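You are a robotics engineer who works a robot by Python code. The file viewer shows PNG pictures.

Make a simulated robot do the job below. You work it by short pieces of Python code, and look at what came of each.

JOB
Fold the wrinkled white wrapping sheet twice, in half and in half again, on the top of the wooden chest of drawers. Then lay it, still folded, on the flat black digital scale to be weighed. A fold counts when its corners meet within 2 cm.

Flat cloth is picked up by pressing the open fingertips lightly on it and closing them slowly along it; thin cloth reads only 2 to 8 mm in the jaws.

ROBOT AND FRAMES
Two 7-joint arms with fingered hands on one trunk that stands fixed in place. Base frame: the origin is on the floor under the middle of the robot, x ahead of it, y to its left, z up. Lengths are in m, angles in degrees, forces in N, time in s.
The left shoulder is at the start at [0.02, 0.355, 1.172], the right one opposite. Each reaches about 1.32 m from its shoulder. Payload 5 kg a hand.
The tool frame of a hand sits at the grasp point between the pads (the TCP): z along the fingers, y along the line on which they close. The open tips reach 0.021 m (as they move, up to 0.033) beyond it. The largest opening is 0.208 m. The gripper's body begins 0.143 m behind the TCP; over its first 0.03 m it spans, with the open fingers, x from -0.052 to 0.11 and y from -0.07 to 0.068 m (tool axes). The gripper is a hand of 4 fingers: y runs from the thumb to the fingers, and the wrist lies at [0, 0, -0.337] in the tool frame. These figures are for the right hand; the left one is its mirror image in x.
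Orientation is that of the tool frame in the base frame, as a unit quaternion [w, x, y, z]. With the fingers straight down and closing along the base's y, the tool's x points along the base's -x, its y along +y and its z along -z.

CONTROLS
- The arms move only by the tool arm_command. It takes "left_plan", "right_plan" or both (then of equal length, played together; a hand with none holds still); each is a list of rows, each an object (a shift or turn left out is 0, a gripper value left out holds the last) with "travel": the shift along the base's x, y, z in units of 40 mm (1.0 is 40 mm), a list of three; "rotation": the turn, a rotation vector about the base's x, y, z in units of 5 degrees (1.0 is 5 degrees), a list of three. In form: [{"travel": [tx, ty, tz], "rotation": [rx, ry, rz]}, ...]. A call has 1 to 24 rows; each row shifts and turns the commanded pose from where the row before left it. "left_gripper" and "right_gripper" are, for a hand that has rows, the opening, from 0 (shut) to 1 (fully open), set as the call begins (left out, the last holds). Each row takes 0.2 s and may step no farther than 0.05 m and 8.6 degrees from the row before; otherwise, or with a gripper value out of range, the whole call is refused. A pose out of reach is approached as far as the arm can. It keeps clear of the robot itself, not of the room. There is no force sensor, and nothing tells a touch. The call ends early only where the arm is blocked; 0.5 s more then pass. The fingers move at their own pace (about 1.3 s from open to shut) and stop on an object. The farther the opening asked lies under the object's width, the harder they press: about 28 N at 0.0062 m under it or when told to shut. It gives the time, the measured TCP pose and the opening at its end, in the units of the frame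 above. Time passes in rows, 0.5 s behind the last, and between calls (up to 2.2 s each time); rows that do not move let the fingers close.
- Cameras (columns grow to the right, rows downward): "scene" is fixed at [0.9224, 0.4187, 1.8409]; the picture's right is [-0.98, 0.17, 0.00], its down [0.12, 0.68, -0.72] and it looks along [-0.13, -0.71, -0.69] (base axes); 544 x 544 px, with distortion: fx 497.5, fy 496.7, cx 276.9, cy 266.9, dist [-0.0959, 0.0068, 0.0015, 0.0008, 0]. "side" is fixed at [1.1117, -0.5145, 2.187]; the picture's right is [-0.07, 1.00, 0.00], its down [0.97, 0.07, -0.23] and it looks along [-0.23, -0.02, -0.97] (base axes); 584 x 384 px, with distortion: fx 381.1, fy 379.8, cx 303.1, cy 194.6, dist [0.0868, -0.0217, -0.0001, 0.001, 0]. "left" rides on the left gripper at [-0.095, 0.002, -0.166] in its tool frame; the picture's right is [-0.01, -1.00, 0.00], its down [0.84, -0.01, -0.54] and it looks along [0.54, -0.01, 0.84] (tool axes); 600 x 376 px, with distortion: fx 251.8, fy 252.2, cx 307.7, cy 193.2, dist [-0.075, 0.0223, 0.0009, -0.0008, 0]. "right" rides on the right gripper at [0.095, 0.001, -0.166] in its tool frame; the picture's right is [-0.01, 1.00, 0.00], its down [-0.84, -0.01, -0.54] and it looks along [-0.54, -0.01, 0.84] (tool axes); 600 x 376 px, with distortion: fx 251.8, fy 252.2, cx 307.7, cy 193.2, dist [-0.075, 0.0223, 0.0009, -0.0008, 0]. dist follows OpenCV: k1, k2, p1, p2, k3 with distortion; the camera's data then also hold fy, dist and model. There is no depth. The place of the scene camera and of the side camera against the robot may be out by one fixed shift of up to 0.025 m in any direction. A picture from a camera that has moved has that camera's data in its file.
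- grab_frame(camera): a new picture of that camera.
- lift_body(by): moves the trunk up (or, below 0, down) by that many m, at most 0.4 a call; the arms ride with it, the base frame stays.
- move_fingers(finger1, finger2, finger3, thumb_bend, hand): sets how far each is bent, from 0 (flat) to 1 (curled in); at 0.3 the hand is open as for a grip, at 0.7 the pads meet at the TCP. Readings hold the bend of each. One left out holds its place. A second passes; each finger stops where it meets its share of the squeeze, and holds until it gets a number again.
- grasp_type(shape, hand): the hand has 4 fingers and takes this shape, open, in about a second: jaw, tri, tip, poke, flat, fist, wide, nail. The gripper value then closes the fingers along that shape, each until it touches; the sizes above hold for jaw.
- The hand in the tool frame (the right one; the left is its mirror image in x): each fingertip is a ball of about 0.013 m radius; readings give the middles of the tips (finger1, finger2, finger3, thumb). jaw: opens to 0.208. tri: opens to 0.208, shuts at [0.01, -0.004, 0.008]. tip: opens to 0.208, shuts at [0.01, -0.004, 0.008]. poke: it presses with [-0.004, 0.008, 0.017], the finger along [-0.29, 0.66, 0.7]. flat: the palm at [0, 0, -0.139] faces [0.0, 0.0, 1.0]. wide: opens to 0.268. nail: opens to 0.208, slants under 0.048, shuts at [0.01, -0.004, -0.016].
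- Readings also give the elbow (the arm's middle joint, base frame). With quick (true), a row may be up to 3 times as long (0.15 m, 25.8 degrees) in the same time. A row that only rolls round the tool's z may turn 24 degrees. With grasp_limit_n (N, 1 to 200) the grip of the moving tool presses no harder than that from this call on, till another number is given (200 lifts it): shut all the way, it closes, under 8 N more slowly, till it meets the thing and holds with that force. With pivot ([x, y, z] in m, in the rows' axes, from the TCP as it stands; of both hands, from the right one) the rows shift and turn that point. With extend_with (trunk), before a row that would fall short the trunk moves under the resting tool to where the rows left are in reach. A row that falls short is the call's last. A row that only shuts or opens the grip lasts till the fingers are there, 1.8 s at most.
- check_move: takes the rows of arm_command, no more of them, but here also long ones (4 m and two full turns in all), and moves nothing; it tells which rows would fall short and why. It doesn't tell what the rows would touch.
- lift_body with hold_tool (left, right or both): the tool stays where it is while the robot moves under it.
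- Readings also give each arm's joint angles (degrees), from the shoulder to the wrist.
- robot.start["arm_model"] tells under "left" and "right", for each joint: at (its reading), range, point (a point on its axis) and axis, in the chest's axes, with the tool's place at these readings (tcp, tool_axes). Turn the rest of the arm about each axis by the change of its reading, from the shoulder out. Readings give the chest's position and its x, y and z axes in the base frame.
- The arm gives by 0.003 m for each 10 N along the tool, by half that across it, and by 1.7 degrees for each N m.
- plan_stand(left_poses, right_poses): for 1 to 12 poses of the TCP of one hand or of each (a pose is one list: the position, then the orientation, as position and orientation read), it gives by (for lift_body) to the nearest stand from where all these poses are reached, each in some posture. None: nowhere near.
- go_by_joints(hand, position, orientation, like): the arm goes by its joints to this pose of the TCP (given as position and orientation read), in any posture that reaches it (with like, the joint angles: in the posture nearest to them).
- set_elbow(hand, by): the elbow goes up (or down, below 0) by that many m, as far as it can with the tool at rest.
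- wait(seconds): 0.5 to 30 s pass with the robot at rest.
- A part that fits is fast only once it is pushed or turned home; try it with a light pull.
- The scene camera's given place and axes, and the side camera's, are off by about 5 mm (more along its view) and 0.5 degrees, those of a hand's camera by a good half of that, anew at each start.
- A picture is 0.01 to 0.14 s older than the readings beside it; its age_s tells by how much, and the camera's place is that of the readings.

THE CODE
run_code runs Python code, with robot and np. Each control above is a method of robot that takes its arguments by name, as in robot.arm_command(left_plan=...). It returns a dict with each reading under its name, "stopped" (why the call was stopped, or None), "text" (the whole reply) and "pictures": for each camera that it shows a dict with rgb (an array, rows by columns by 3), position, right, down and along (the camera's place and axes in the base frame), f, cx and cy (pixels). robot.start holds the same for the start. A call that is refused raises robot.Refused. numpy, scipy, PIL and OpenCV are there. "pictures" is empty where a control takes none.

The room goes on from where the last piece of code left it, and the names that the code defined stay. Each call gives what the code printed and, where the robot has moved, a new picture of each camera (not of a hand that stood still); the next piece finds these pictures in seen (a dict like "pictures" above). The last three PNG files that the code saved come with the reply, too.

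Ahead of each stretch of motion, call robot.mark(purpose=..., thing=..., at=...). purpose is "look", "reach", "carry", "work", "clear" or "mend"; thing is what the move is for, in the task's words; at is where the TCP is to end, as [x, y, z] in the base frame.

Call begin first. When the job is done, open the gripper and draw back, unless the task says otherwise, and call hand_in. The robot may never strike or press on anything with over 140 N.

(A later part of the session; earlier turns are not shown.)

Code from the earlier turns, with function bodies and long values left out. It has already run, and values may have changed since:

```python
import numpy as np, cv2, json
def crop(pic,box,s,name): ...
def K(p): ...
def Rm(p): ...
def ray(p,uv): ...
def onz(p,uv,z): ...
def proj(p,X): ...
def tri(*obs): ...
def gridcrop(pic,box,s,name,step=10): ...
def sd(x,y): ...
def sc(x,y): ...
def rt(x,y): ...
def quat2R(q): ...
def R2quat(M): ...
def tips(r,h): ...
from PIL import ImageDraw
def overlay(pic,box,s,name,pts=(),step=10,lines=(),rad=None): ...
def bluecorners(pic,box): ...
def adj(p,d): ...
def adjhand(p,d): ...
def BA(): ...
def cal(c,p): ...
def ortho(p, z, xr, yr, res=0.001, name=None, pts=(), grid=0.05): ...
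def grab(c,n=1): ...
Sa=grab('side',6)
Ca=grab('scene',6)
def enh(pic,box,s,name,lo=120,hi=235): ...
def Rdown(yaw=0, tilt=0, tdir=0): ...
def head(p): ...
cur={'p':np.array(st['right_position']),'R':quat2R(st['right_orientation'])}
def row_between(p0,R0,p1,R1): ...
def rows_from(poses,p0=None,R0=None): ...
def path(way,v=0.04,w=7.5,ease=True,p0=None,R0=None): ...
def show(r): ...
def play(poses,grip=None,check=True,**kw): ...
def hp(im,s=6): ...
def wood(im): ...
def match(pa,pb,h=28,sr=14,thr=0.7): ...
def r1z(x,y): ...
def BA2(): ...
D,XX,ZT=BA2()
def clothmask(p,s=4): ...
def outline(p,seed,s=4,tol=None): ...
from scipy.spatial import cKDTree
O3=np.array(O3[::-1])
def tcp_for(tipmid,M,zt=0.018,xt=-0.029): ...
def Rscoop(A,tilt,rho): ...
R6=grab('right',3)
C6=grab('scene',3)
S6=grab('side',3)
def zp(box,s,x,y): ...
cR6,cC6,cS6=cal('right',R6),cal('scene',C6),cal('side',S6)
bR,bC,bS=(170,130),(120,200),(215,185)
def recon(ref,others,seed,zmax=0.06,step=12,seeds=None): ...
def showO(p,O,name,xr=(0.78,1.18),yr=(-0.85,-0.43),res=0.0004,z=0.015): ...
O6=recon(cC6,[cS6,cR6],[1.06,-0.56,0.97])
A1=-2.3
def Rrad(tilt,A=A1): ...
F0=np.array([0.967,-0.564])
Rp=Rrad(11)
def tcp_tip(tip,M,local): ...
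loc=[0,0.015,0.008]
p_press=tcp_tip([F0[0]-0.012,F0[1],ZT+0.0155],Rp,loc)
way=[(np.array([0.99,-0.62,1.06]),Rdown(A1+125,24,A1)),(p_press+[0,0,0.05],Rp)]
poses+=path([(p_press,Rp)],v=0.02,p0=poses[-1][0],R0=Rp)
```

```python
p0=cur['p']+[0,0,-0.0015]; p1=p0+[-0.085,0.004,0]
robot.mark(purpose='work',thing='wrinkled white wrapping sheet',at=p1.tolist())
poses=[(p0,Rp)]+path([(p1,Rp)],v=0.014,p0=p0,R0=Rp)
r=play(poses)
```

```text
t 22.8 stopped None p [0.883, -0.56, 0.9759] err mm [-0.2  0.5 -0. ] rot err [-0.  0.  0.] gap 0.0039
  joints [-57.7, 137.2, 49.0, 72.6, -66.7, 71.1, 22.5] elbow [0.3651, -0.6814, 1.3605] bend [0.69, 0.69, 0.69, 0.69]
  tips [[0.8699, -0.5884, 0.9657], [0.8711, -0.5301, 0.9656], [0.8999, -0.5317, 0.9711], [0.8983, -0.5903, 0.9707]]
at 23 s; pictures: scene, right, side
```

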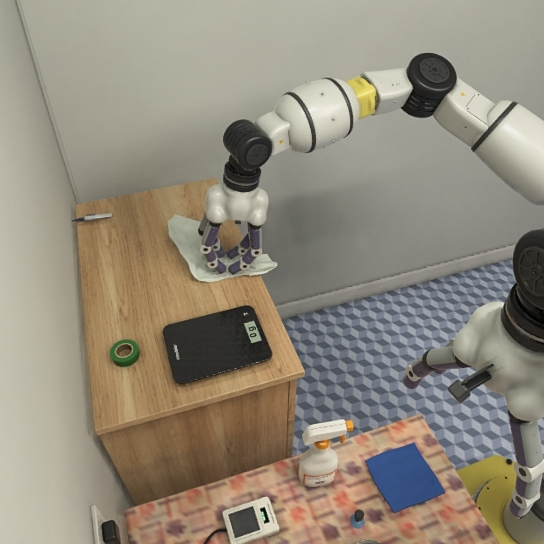

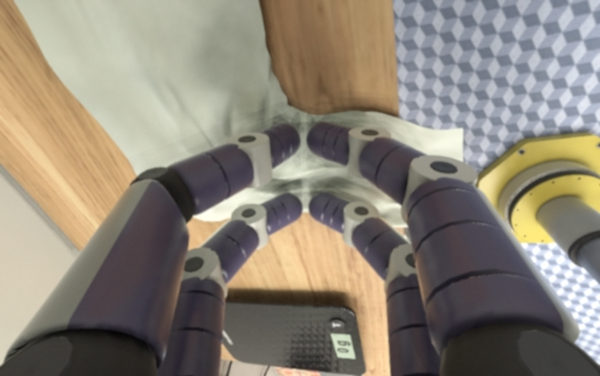

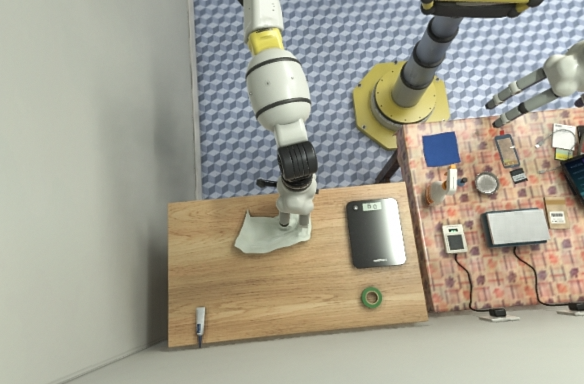

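```python
Rq=Rrad(68)
pre=np.array([0.725,-0.556,0.985])
up=cur['p']+[-0.004,0,0.035]
poses=path([(up,Rp),(np.array([0.80,-0.558,1.05]),Rrad(38)),(np.array([0.735,-0.556,1.025]),Rrad(60)),(pre,Rq)],v=0.035)
print(len(poses),robot.check_move(right_plan=rows_from(poses))['text'])
robot.mark(purpose='reach',thing='wrinkled white wrapping sheet',at=[0.785,-0.556,0.965])
r=play(poses[:2]); r=play(poses[2:],grip=0.34)
R7=grab('right',3); C7=grab('scene',3); S7=grab('side',3)
cR7,cC7,cS7=cal('right',R7),cal('scene',C7),cal('side',S7)
overlay(cC7,(150,200,310,310),6,'b.png',(),20)
overlay(cS7,(220,150,330,270),8,'c.png',(),20)
```

```text
10 every row is in reach
right fingertips at the last pose, as now bent (base frame): [[0.726, -0.585, 0.969], [0.728, -0.527, 0.968], [0.739, -0.528, 0.996], [0.737, -0.587, 0.996]]
t 23.8 stopped None p [0.876, -0.561, 1.0191] err mm [ 1.1 -0.5  0.2] rot err [0.1 0.2 0.1] gap 0.0039
  joints [-53.5, 135.2, 49.2, 76.3, -68.3, 71.0, 24.3] elbow [0.3411, -0.6943, 1.3772] bend [0.69, 0.69, 0.69, 0.69]
  tips [[0.8635, -0.5894, 1.0082], [0.8646, -0.5312, 1.0067], [0.8931, -0.5326, 1.0153], [0.8916, -0.5913, 1.0147]]
t 26.2 stopped None p [0.7257, -0.5566, 0.984] err mm [ 0.7 -0.6 -1. ] rot err [ 0.   0.3 -0. ] gap 0.0705
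  joints [-43.8, 92.5, 34.2, 135.7, -163.5, 50.0, 81.7] elbow [0.0749, -0.8639, 1.1821] bend [0.56, 0.56, 0.57, 0.56]
  tips [[0.7136, -0.5851, 0.9362], [0.7171, -0.5271, 0.936], [0.7523, -0.5292, 1.0257], [0.75, -0.5867, 1.0252]]
at 26 s; pictures: scene, right, side, b.png, c.png
```

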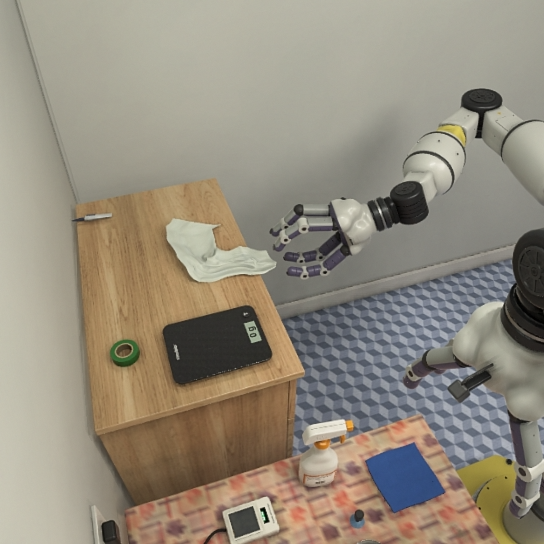

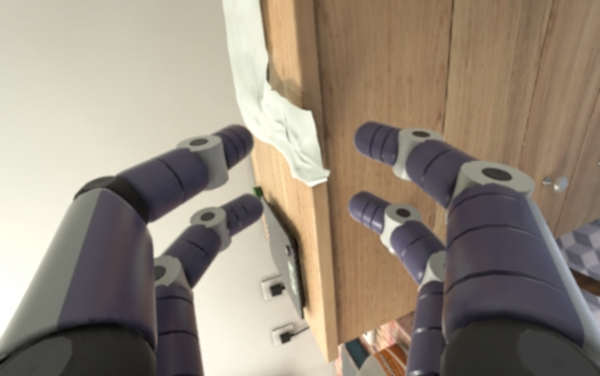

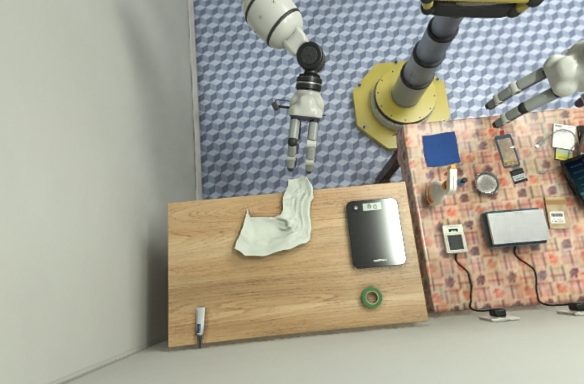

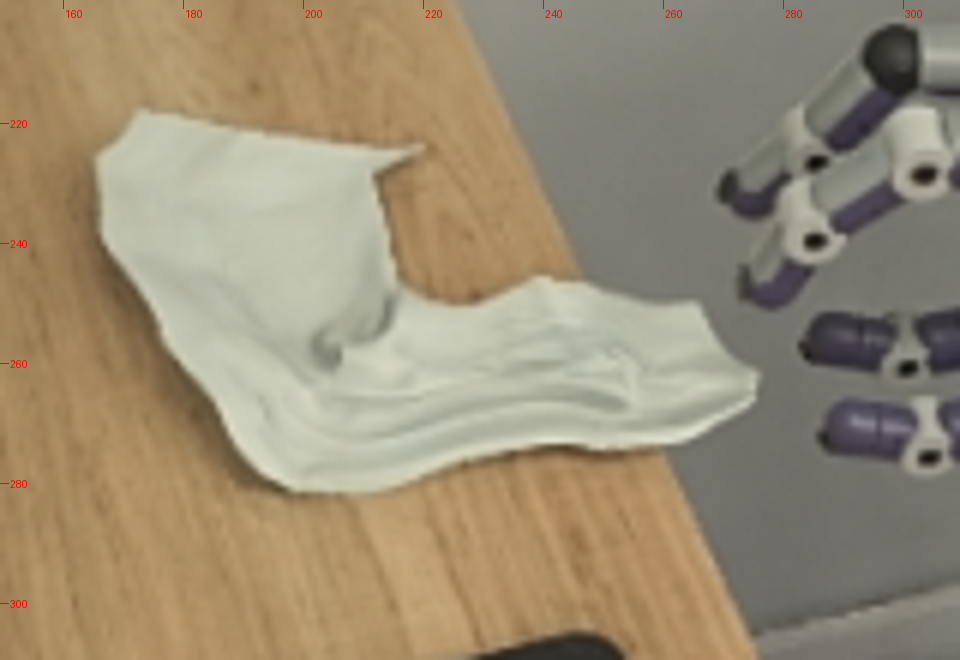

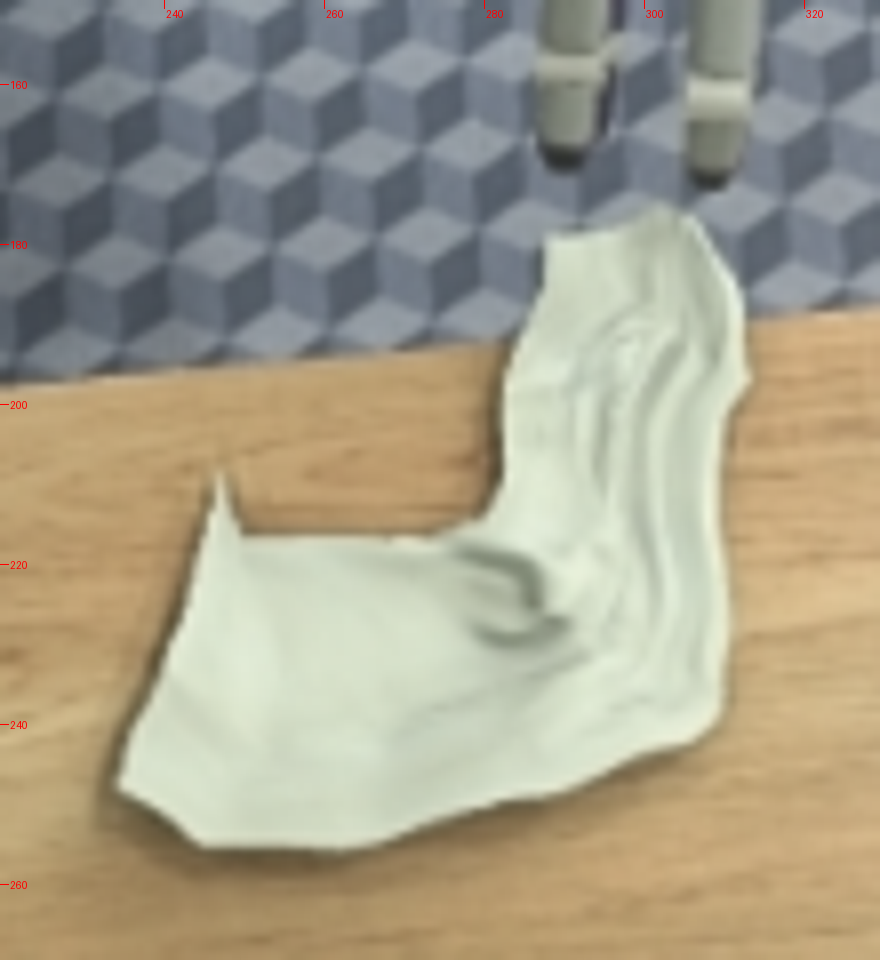

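```python
bC,bS=(150,200),(220,150)
K7={}
for k,c,s in [('cl1',(139,109),(116,788)),('spike',(430,146),(219,469)),('cl2',(698,302),(546,238)),('cl3',(758,372),(661,205))]:
    K7[k],e=tri((cC7,zp(bC,6,*c)),(cS7,zp(bS,8,*s))); print(k,K7[k].round(4),round((K7[k][2]-ZT)*1000),e)
O7=recon(cC7,[cS7],[0.98,-0.6,0.97]); showO(cS7,O7[::2],'a.png',xr=(0.72,1.10))
overlay(cR7,(200,0,360,210),5,'b.png',[K7['cl2'],K7['cl3']],20)
```

```text
cl1 [ 1.018  -0.7458  0.987 ] 36 [array([-0.1,  0. ]), array([-0. , -0.1])]
spike [ 0.8833 -0.7225  0.9646] 13 [array([-0.1,  0. ]), array([-0., -0.])]
cl2 [ 0.7737 -0.5961  0.959 ] 8 [array([-0.1,  0. ]), array([-0., -0.])]
cl3 [ 0.7546 -0.5488  0.956 ] 5 [array([-0.2,  0.1]), array([-0. , -0.1])]
at 26 s; pictures: a.png, b.png
```

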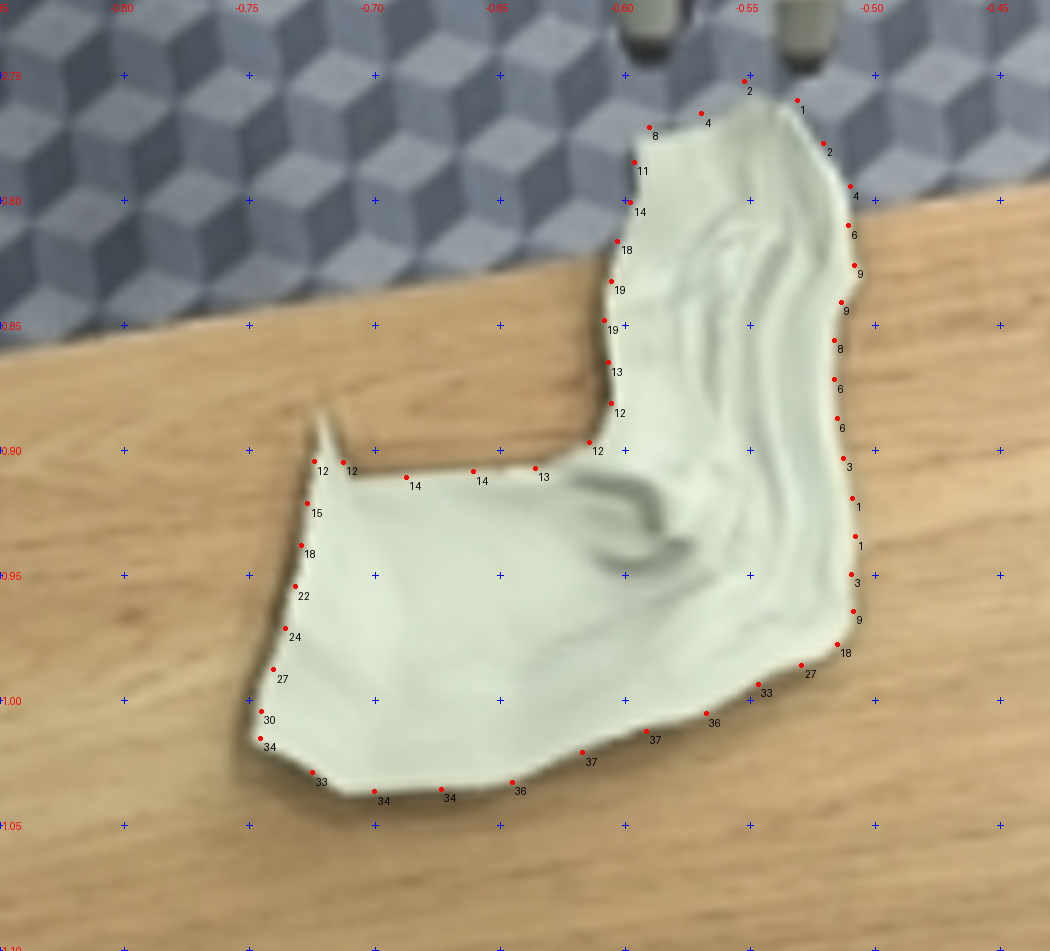

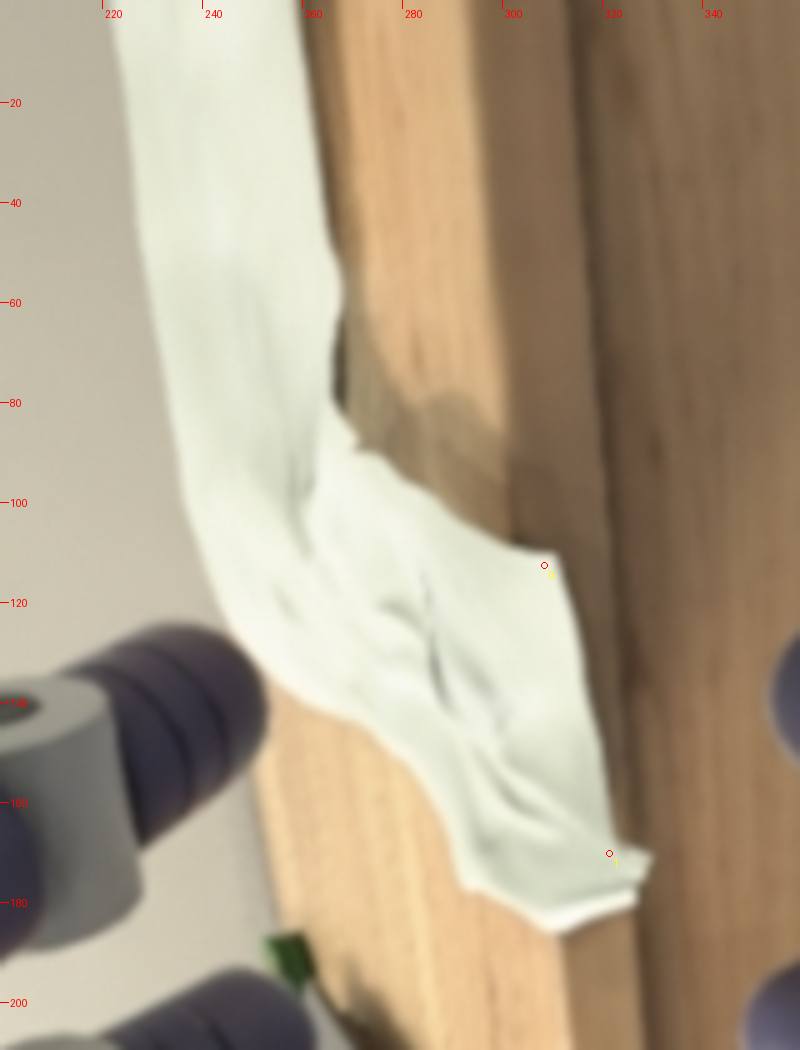

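```python
A1=0.0
def pinch_pose(pt,M): return (np.array(pt)-M@np.array([0,0,0.008]),M)
Rq=Rrad(68,0.0)
g=pinch_pose([0.790,-0.555,ZT+0.011],Rq)
r=play(path([g],v=0.025))
r=play([g]*3,grip=0.0,grasp_limit_n=15)
```

```text
t 28.0 stopped None p [0.7826, -0.5576, 0.9677] err mm [ 0.  -2.6  2.5] rot err [0.  1.  0.1] gap 0.0705
  joints [-66.1, 97.8, 54.6, 127.7, -163.4, 44.3, 82.5] elbow [0.1198, -0.8549, 1.1935] bend [0.56, 0.56, 0.57, 0.56]
  tips [[0.7711, -0.5866, 0.92], [0.7722, -0.5285, 0.9199], [0.8085, -0.5291, 1.0091], [0.8087, -0.5867, 1.0086]]
t 31.3 stopped None p [0.7826, -0.5575, 0.9679] err mm [ 0.  -2.5  2.7] rot err [-0.   0.8  0. ] gap 0.0
  joints [-66.1, 97.8, 54.6, 127.7, -163.4, 44.4, 82.6] elbow [0.1198, -0.8549, 1.1935] bend [0.69, 0.7, 0.69, 0.7]
  tips [[0.7862, -0.5873, 0.9509], [0.7884, -0.528, 0.956], [0.797, -0.5285, 0.978], [0.7957, -0.5872, 0.9748]]
at 31 s; pictures: scene, right, side
```

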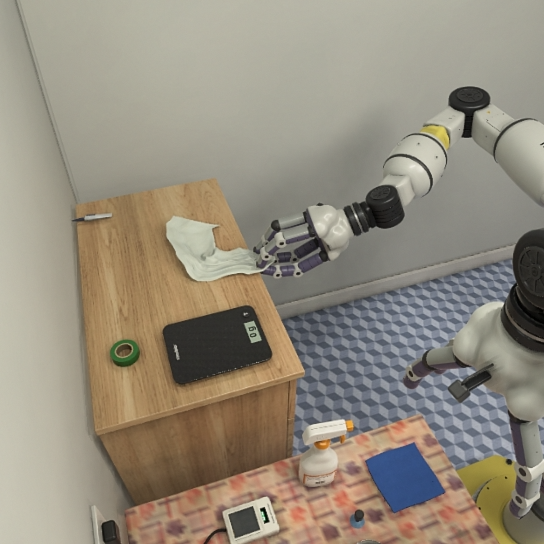

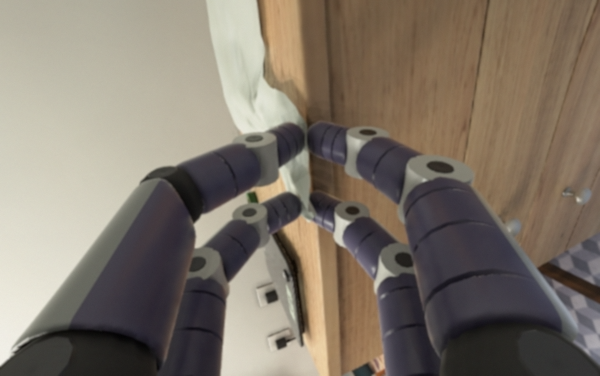

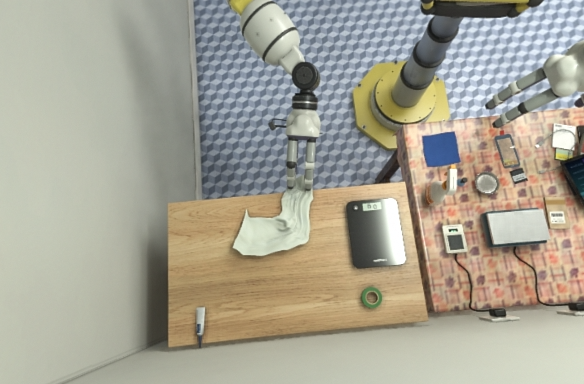

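```python
HX=0.888
def arc(phi,rad,tau,y=-0.555,hx=HX,hz=0.008):
    a=np.radians(phi); return pinch_pose([hx-rad*np.cos(a),y,ZT+hz+rad*np.sin(a)],Rrad(tau,0.0))
w1=[arc(12,0.098,67),arc(24,0.097,62),arc(34,0.097,56),arc(44,0.096,49),arc(53,0.096,42),arc(62,0.095,35),arc(70,0.095,28)]
robot.mark(purpose='work',thing='wrinkled white wrapping sheet',at=[0.98,-0.55,0.98])
r=play(w1)
def look(box=(130,170,310,310),s=5,rbox=(150,0,450,300),rs=3):
    global cR_,cC_,cS_
    cR_,cC_,cS_=cal('right',grab('right',2)),cal('scene',grab('scene',3)),cal('side',grab('side',3))
    overlay(cC_,box,s,'a.png',(),20); overlay(cR_,rbox,rs,'b.png',(),20); overlay(cS_,(210,160,340,280),7,'c.png',(),20)
look()
```

```text
t 33.5 stopped None p [0.8525, -0.5553, 1.0558] err mm [ 0.7 -0.3  0.2] rot err [0.7 0.9 0.4] gap 0.0
  joints [-47.7, 124.9, 51.3, 92.6, -81.2, 63.2, 32.2] elbow [0.2666, -0.7567, 1.3636] bend [0.7, 0.71, 0.69, 0.7]
  tips [[0.845, -0.5841, 1.0422], [0.8496, -0.5269, 1.0428], [0.8691, -0.5267, 1.055], [0.8656, -0.5853, 1.0516]]
at 35 s; pictures: scene, right, side, a.png, b.png, c.png
```

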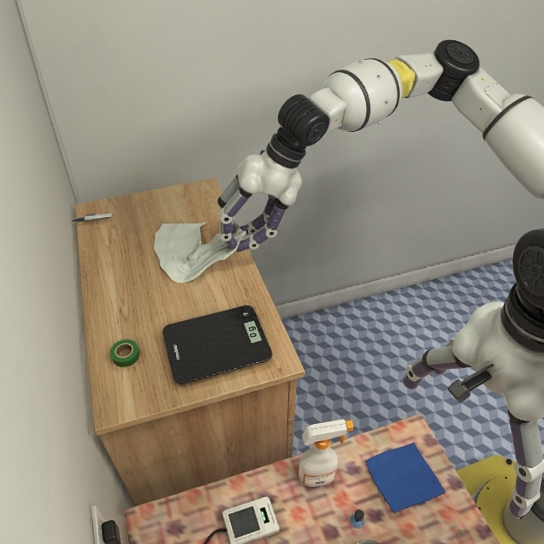

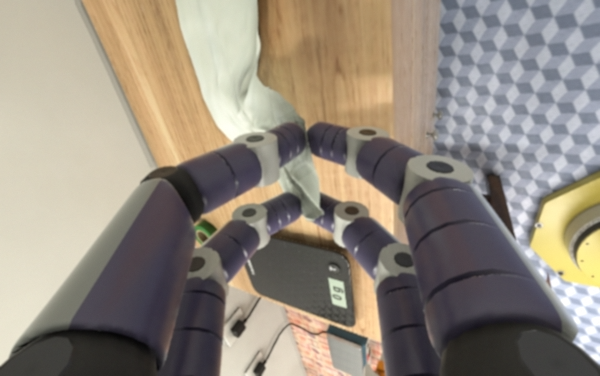

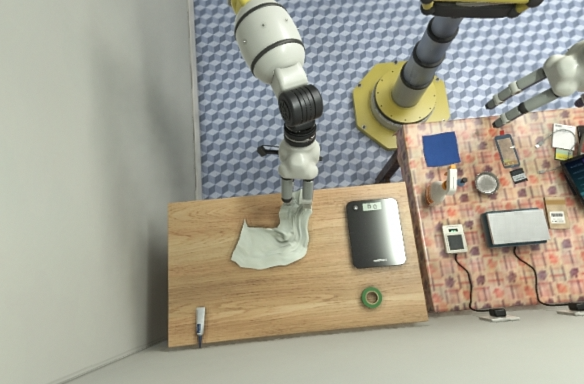

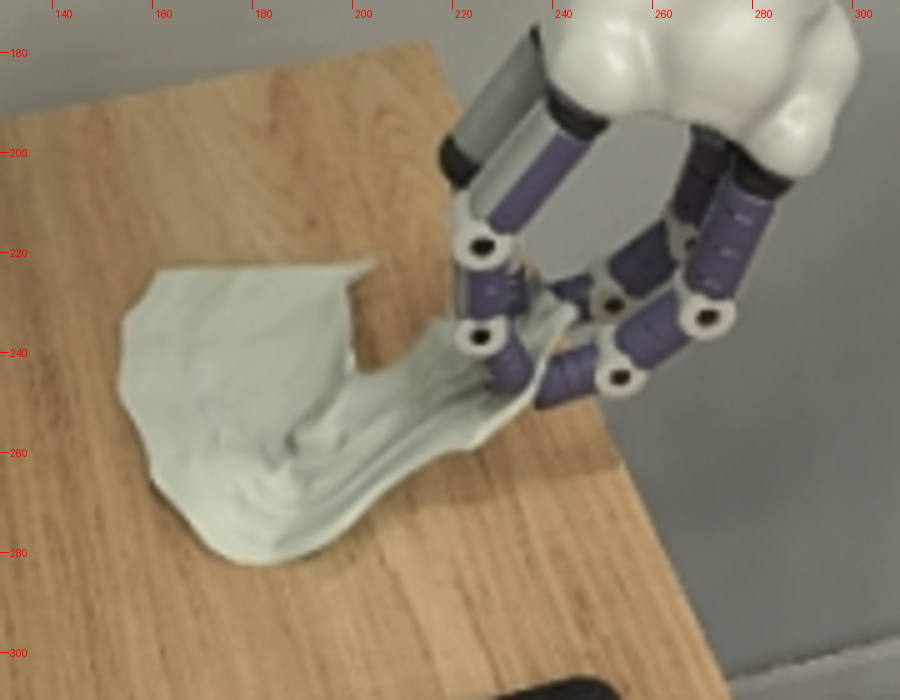

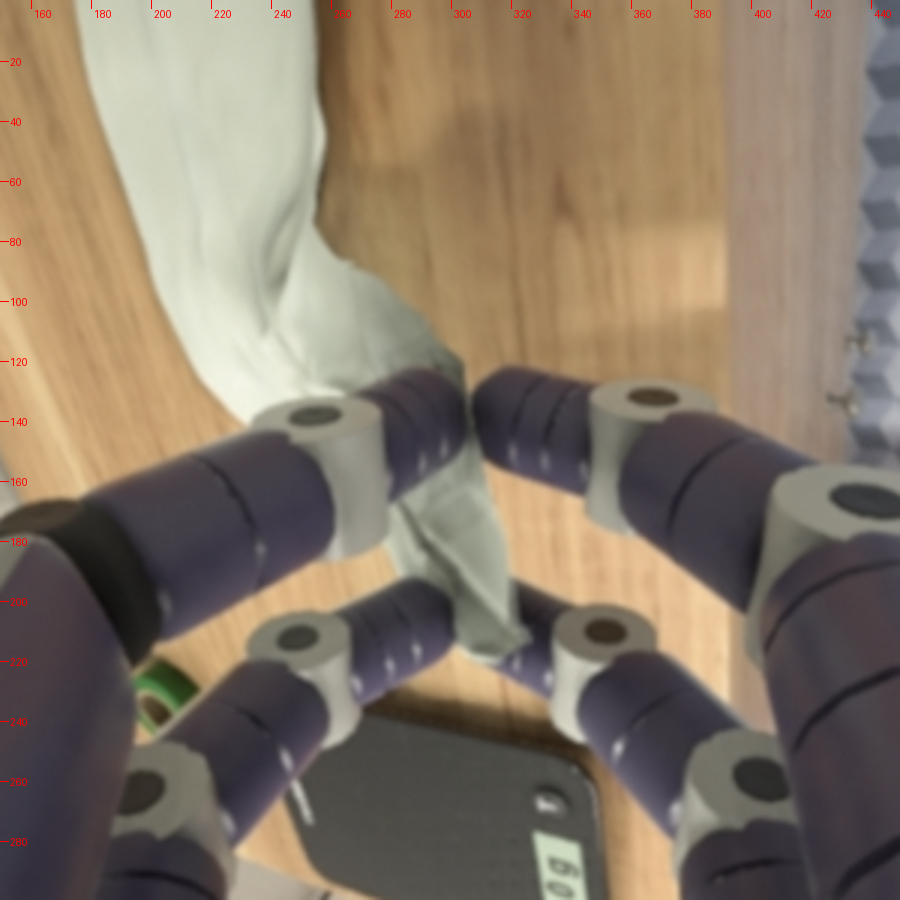

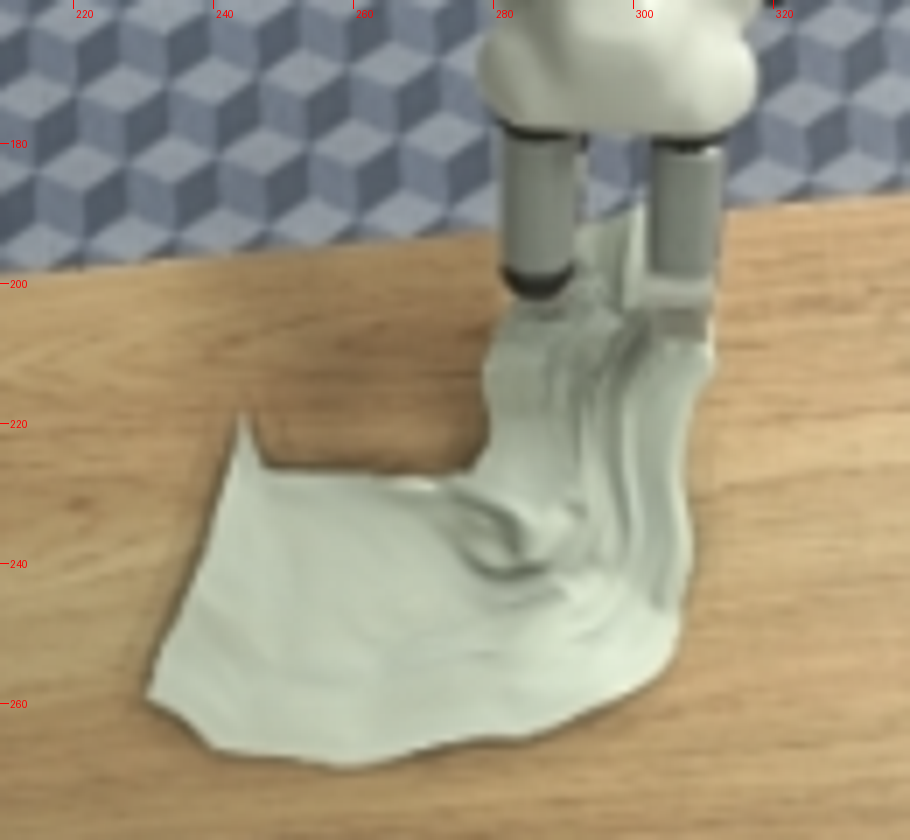

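```python
def recon2(ref,others,seed,zmax=0.12,step=12,penw=0.01):
    o=outline(ref,seed); ts=[cKDTree(outline(p,seed)) for p in others]
    zs=np.arange(ZT-0.002,ZT+zmax,0.001); sel=o[::step]; cost=[];XS=[]
    for uv in sel:
        d=ray(ref,uv); X=ref['position']+np.outer((zs-ref['position'][2])/d[2],d); XS.append(X)
        cost.append(sum(np.minimum(t.query(proj(p,X))[0],2.5)**2*(1 if p['f']>300 else 0.3) for t,p in zip(ts,others)))
    cost=np.array(cost); acc=cost.copy(); bp=np.zeros_like(cost,int); pen=penw*(np.arange(len(zs))[:,None]-np.arange(len(zs))[None])**2
    for i in range(1,len(sel)):
        m=acc[i-1][None]+pen; bp[i]=m.argmin(1); acc[i]+=m.min(1)
    k=acc[-1].argmin(); O=[]
    for i in range(len(sel)-1,-1,-1): O.append(XS[i][k]); k=bp[i,k]
    return np.array(O[::-1])
O8=recon2(cC_,[cS_],[1.02,-0.66,0.96]); showO(cS_,O8[::2],'a.png',xr=(0.75,1.13))
bC,bS=(130,170),(210,160)
for k,c,s in [('cl1',(158,268),(146,695)),('spike',(377,259),(242,408)),('inner',(358,376),(476,474)),('bump',(476,448),(715,360))]:
    X,e=tri((cC_,zp(bC,5,*c)),(cS_,zp(bS,7,*s))); print(k,X.round(4),round((X[2]-ZT)*1000),e)
```

```text
cl1 [ 1.0526 -0.7575  0.9635] 12 [array([ 0.5, -0.1]), array([0. , 0.5])]
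spike [ 0.9235 -0.7249  0.9795] 28 [array([ 1.6, -0.6]), array([0.1, 1.5])]
inner [ 0.9439 -0.6145  0.9869] 36 [array([ 0.3, -0.1]), array([-0. ,  0.3])]
bump [ 0.8891 -0.5092  1.0214] 70 [array([ 0., -0.]), array([-0. ,  0.1])]
at 35 s; pictures: a.png
```

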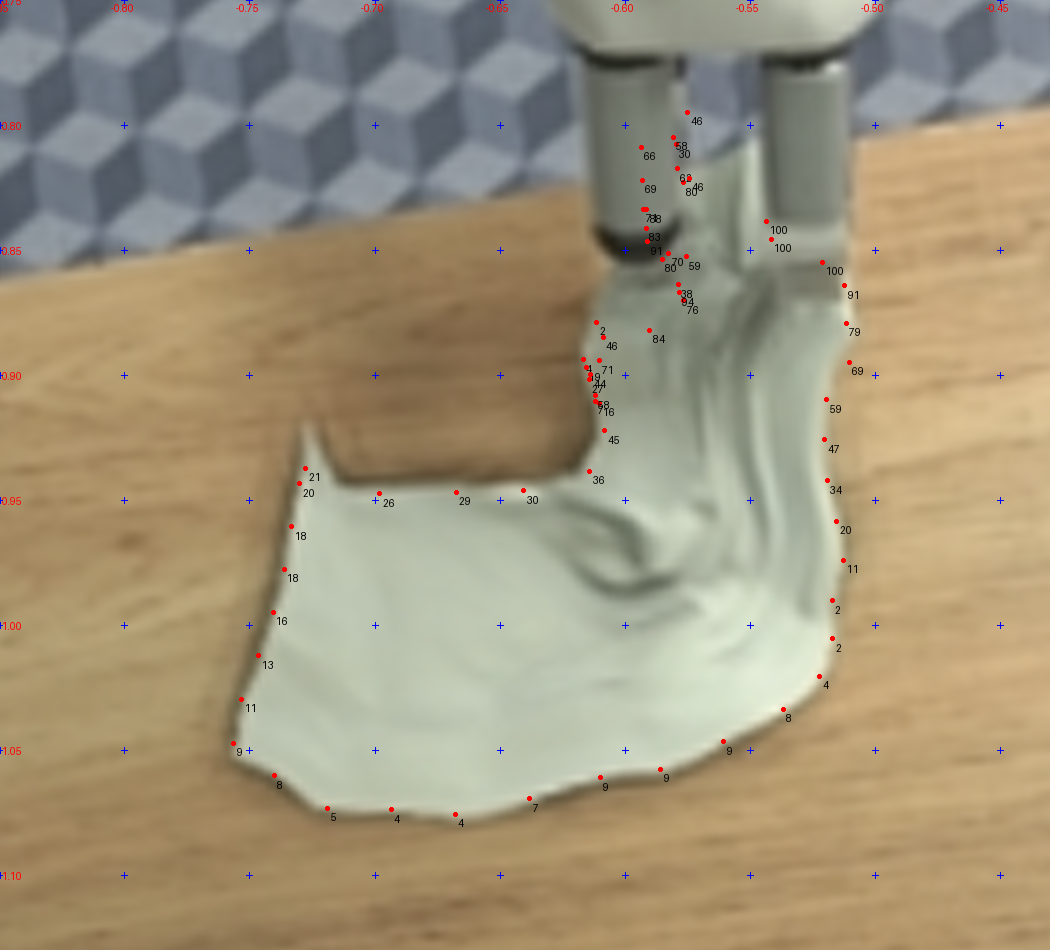

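```python
def PP(x,h,tau,y=-0.555): return pinch_pose([x,y,ZT+h],Rrad(tau,0.0))
poses=path([PP(0.868,0.155,20),PP(0.885,0.20,9)],v=0.025)
r=play(poses)
look(box=(130,130,310,310))
```

```text
t 39.2 stopped None p [0.8846, -0.5559, 1.1586] err mm [ 0.9 -0.9 -0.5] rot err [ 0.6  0.3 -0.1] gap 0.0
  joints [-52.7, 143.6, 54.9, 57.0, -61.4, 88.9, 13.3] elbow [0.3747, -0.6332, 1.41] bend [0.7, 0.71, 0.69, 0.7]
  tips [[0.873, -0.5847, 1.1482], [0.8779, -0.5275, 1.147], [0.9002, -0.5274, 1.1525], [0.8955, -0.5859, 1.1506]]
at 41 s; pictures: scene, right, side, a.png, b.png, c.png
```

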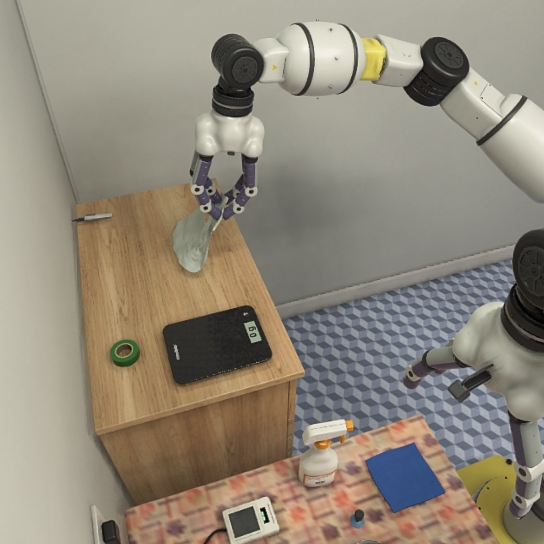

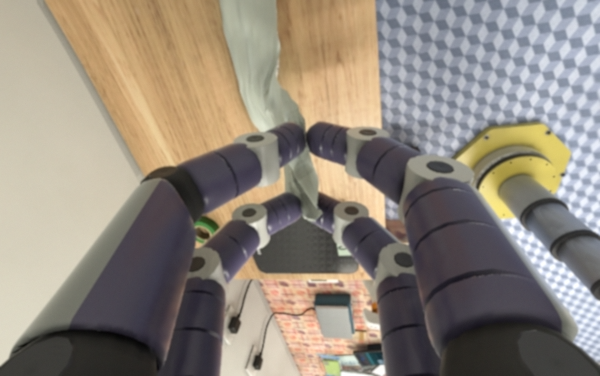

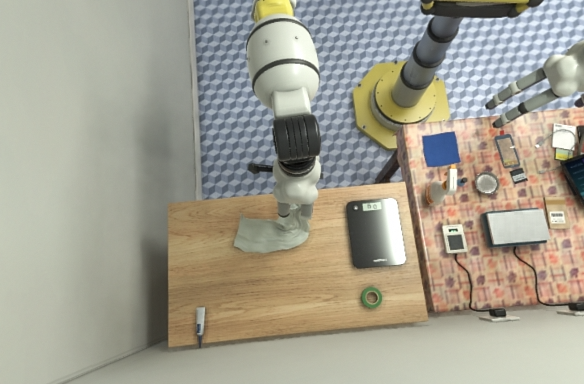

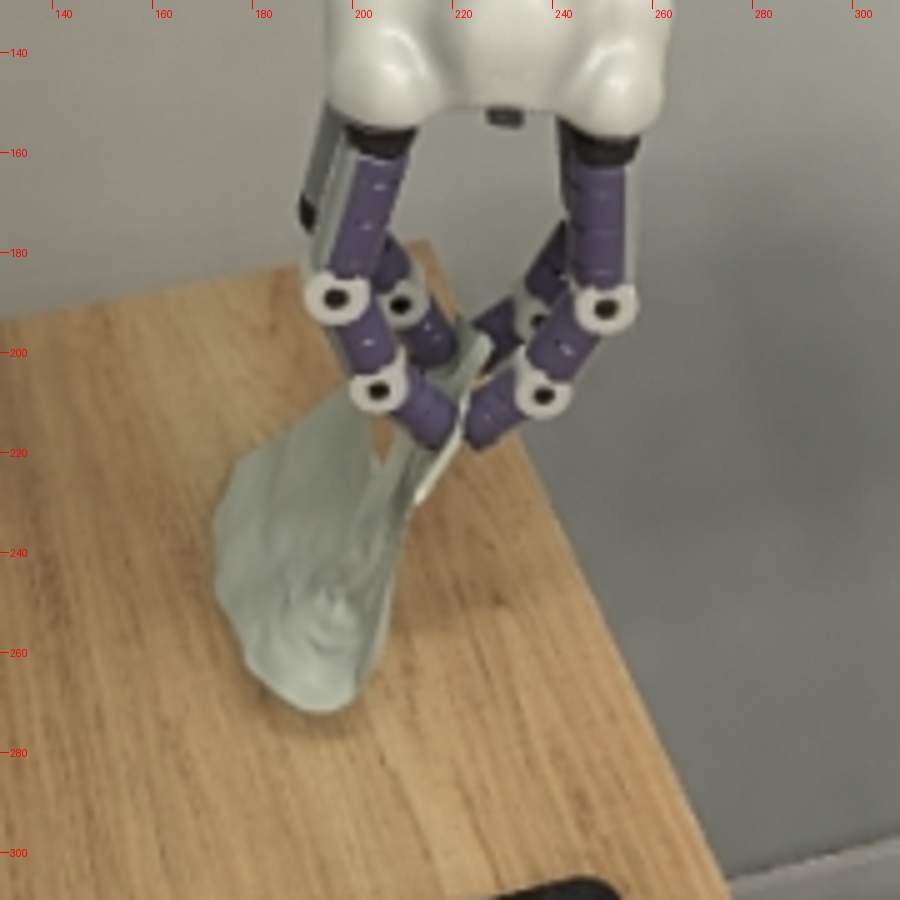

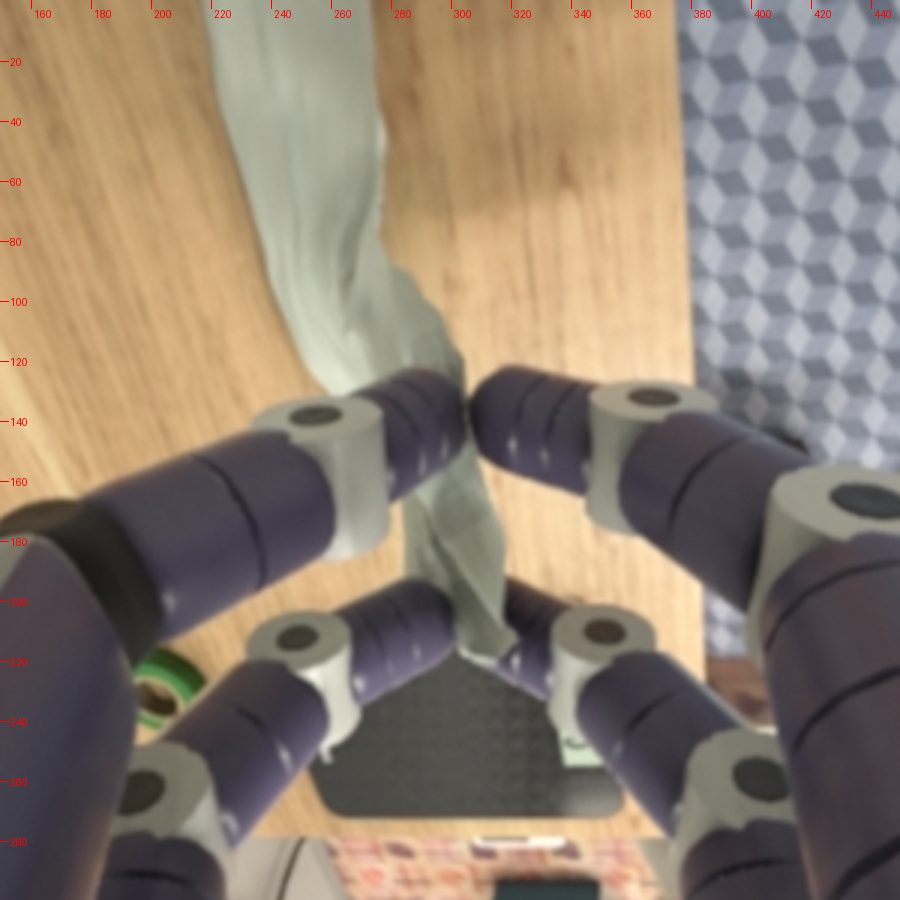

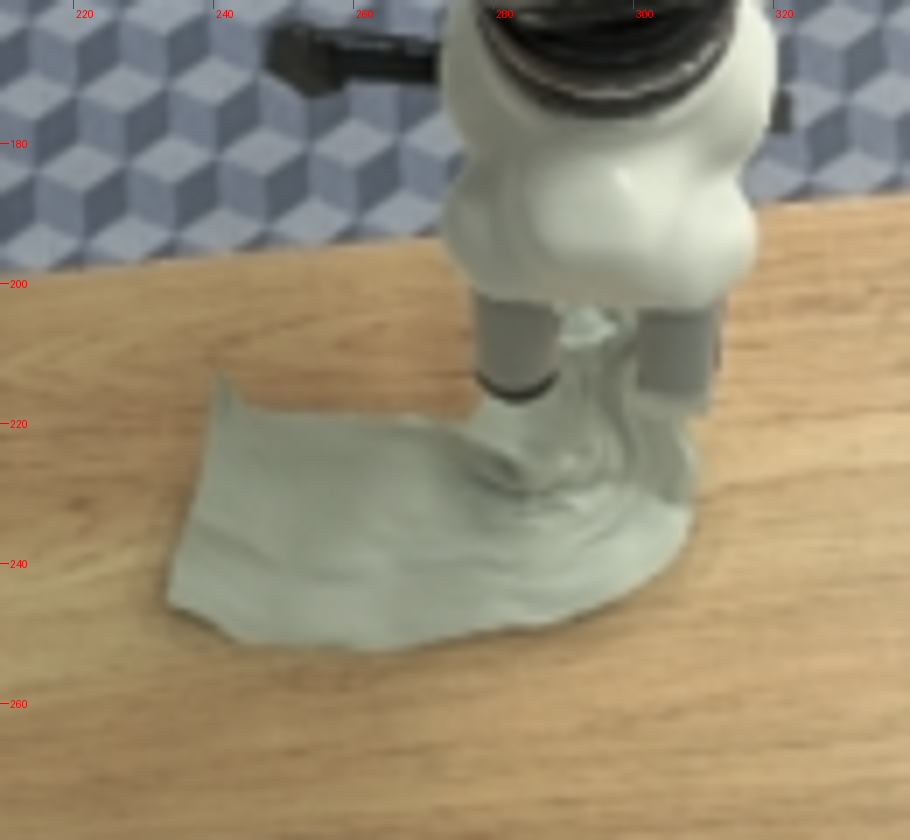

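```python
poses=path([PP(0.888,0.16,3),PP(0.885,0.11,-2)],v=0.018)
r=play(poses)
look(box=(130,150,310,310))
```

```text
t 44.8 stopped None p [0.8839, -0.554, 1.0682] err mm [-1.4  1.  -1. ] rot err [-0.   0.1 -0.2] gap 0.0
  joints [-65.7, 146.9, 65.8, 46.5, -68.0, 98.6, 10.6] elbow [0.4326, -0.6047, 1.3419] bend [0.7, 0.71, 0.69, 0.7]
  tips [[0.8689, -0.583, 1.0604], [0.8751, -0.5257, 1.0578], [0.8981, -0.5255, 1.059], [0.8932, -0.5841, 1.0586]]
at 46 s; pictures: scene, right, side, a.png, b.png, c.png
```

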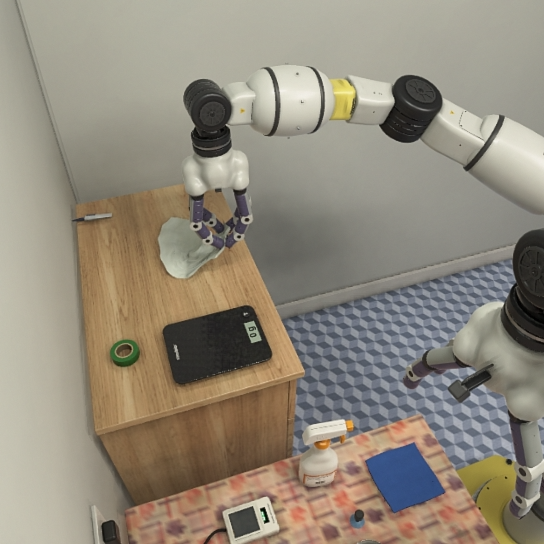

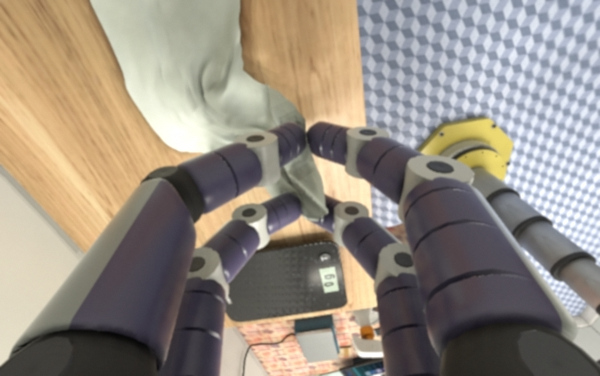

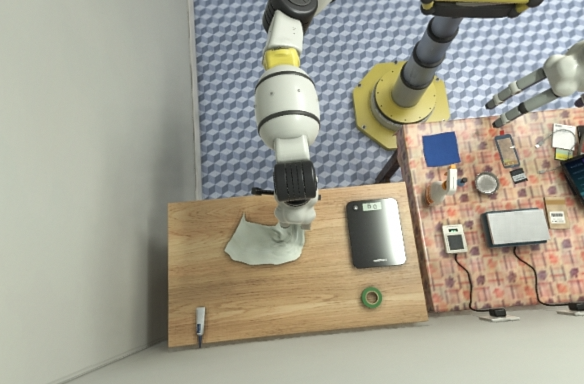

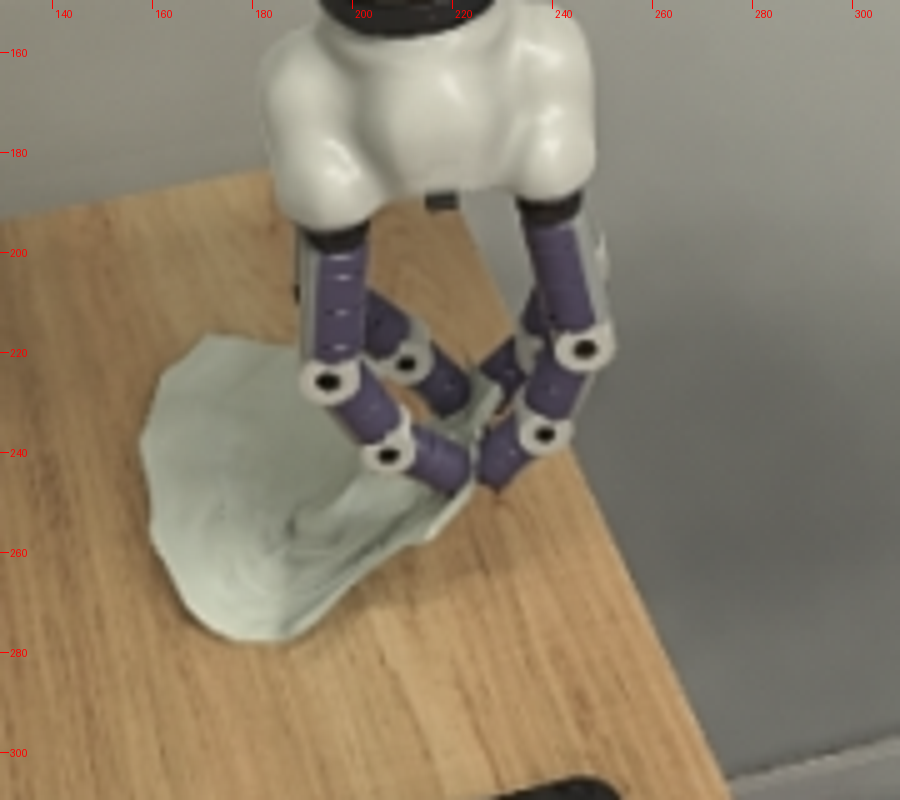

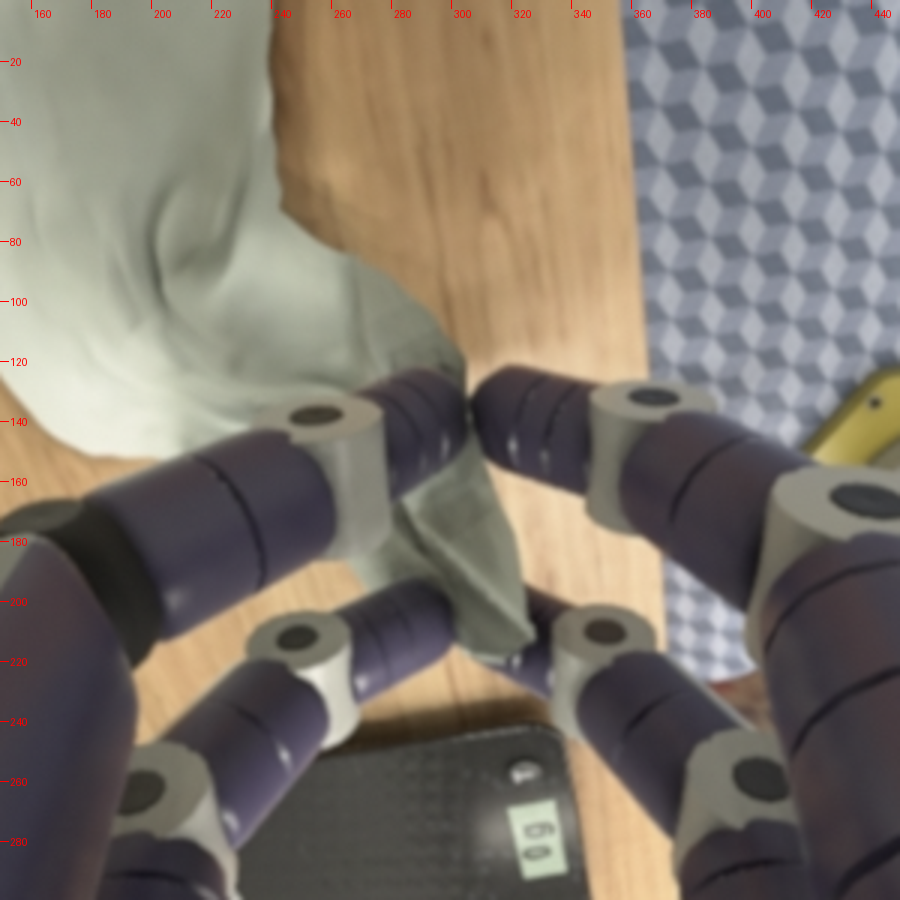

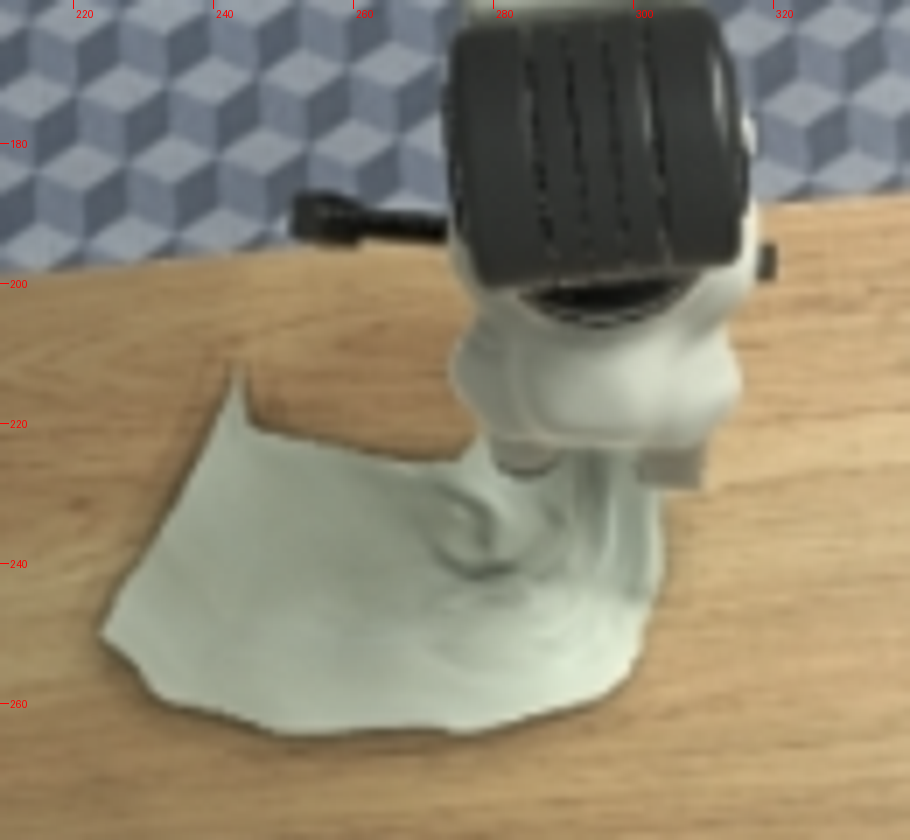

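```python
import itertools
def Rleft(hd,tilt,roll=0):
    return Rdown(hd+roll,tilt,hd)
for x in (0.82,0.86,0.90,0.94,0.98):
    for y in (-0.42,-0.46,-0.50,-0.54):
        out=[]
        for hd in (-45,-60,-75):
            for tilt in (40,50,60,70,80):
                r=robot.plan_stand(left_poses=[[x,y,0.975]+R2quat(Rleft(hd,tilt))])
                if r['by'] is not None: out.append((hd,tilt,r['by'])); break
        print(x,y,out)
# the side wall and the spray bottle
print('wall foot',onz(cal('side',Sa),(201,150),0).round(3),onz(cal('side',Sa),(196,20),0).round(3))
print('spray top',tri((cal('side',Sa),(452.5,168)),(cal('scene',Ca),(345,423))),tri((cal('side',Sa),(452,193)),(cal('scene',Ca),(305,431))))
```

```text
0.82 -0.42 [(-45, 50, 0.0), (-60, 40, 0.0), (-75, 50, 0.0)]
0.82 -0.46 [(-45, 60, 0.0), (-60, 50, 0.0), (-75, 50, 0.0)]
0.82 -0.5 [(-45, 70, 0.0), (-60, 60, 0.0), (-75, 60, 0.0)]
0.82 -0.54 [(-45, 80, 0.0), (-60, 80, -0.1), (-75, 80, -0.1)]
0.86 -0.42 [(-45, 50, 0.0), (-60, 50, 0.0), (-75, 60, 0.0)]
0.86 -0.46 [(-45, 60, 0.0), (-60, 60, 0.0), (-75, 60, 0.0)]
0.86 -0.5 [(-45, 80, -0.1), (-60, 70, 0.0), (-75, 80, -0.1)]
0.86 -0.54 [(-60, 80, -0.2)]
0.9 -0.42 [(-45, 60, 0.0), (-60, 50, 0.0), (-75, 70, 0.0)]
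0.9 -0.46 [(-45, 70, 0.0), (-60, 60, 0.0), (-75, 80, -0.1)]
0.9 -0.5 [(-45, 80, 0.0), (-60, 70, -0.1)]
0.9 -0.54 []
0.94 -0.42 [(-45, 60, 0.0), (-60, 70, 0.0)]
0.94 -0.46 [(-45, 70, 0.0), (-60, 70, -0.1)]
0.94 -0.5 []
0.94 -0.54 []
0.98 -0.42 [(-45, 70, 0.0), (-60, 80, -0.1)]
0.98 -0.46 [(-45, 80, -0.2)]
0.98 -0.5 []
0.98 -0.54 []
wall foot [ 0.366 -1.192  0.   ] [-0.513 -1.33   0.   ]
spray top (array([ 0.7023659 , -0.05262297,  0.9731214 ]), [array([-0. ,  0.1]), array([ 0.1, -0. ])]) (array([ 0.78381331, -0.05280834,  0.96556525]), [array([-0. , -0.6]), array([-1. ,  0.4])])
at 78 s; pictures: scene, side
```

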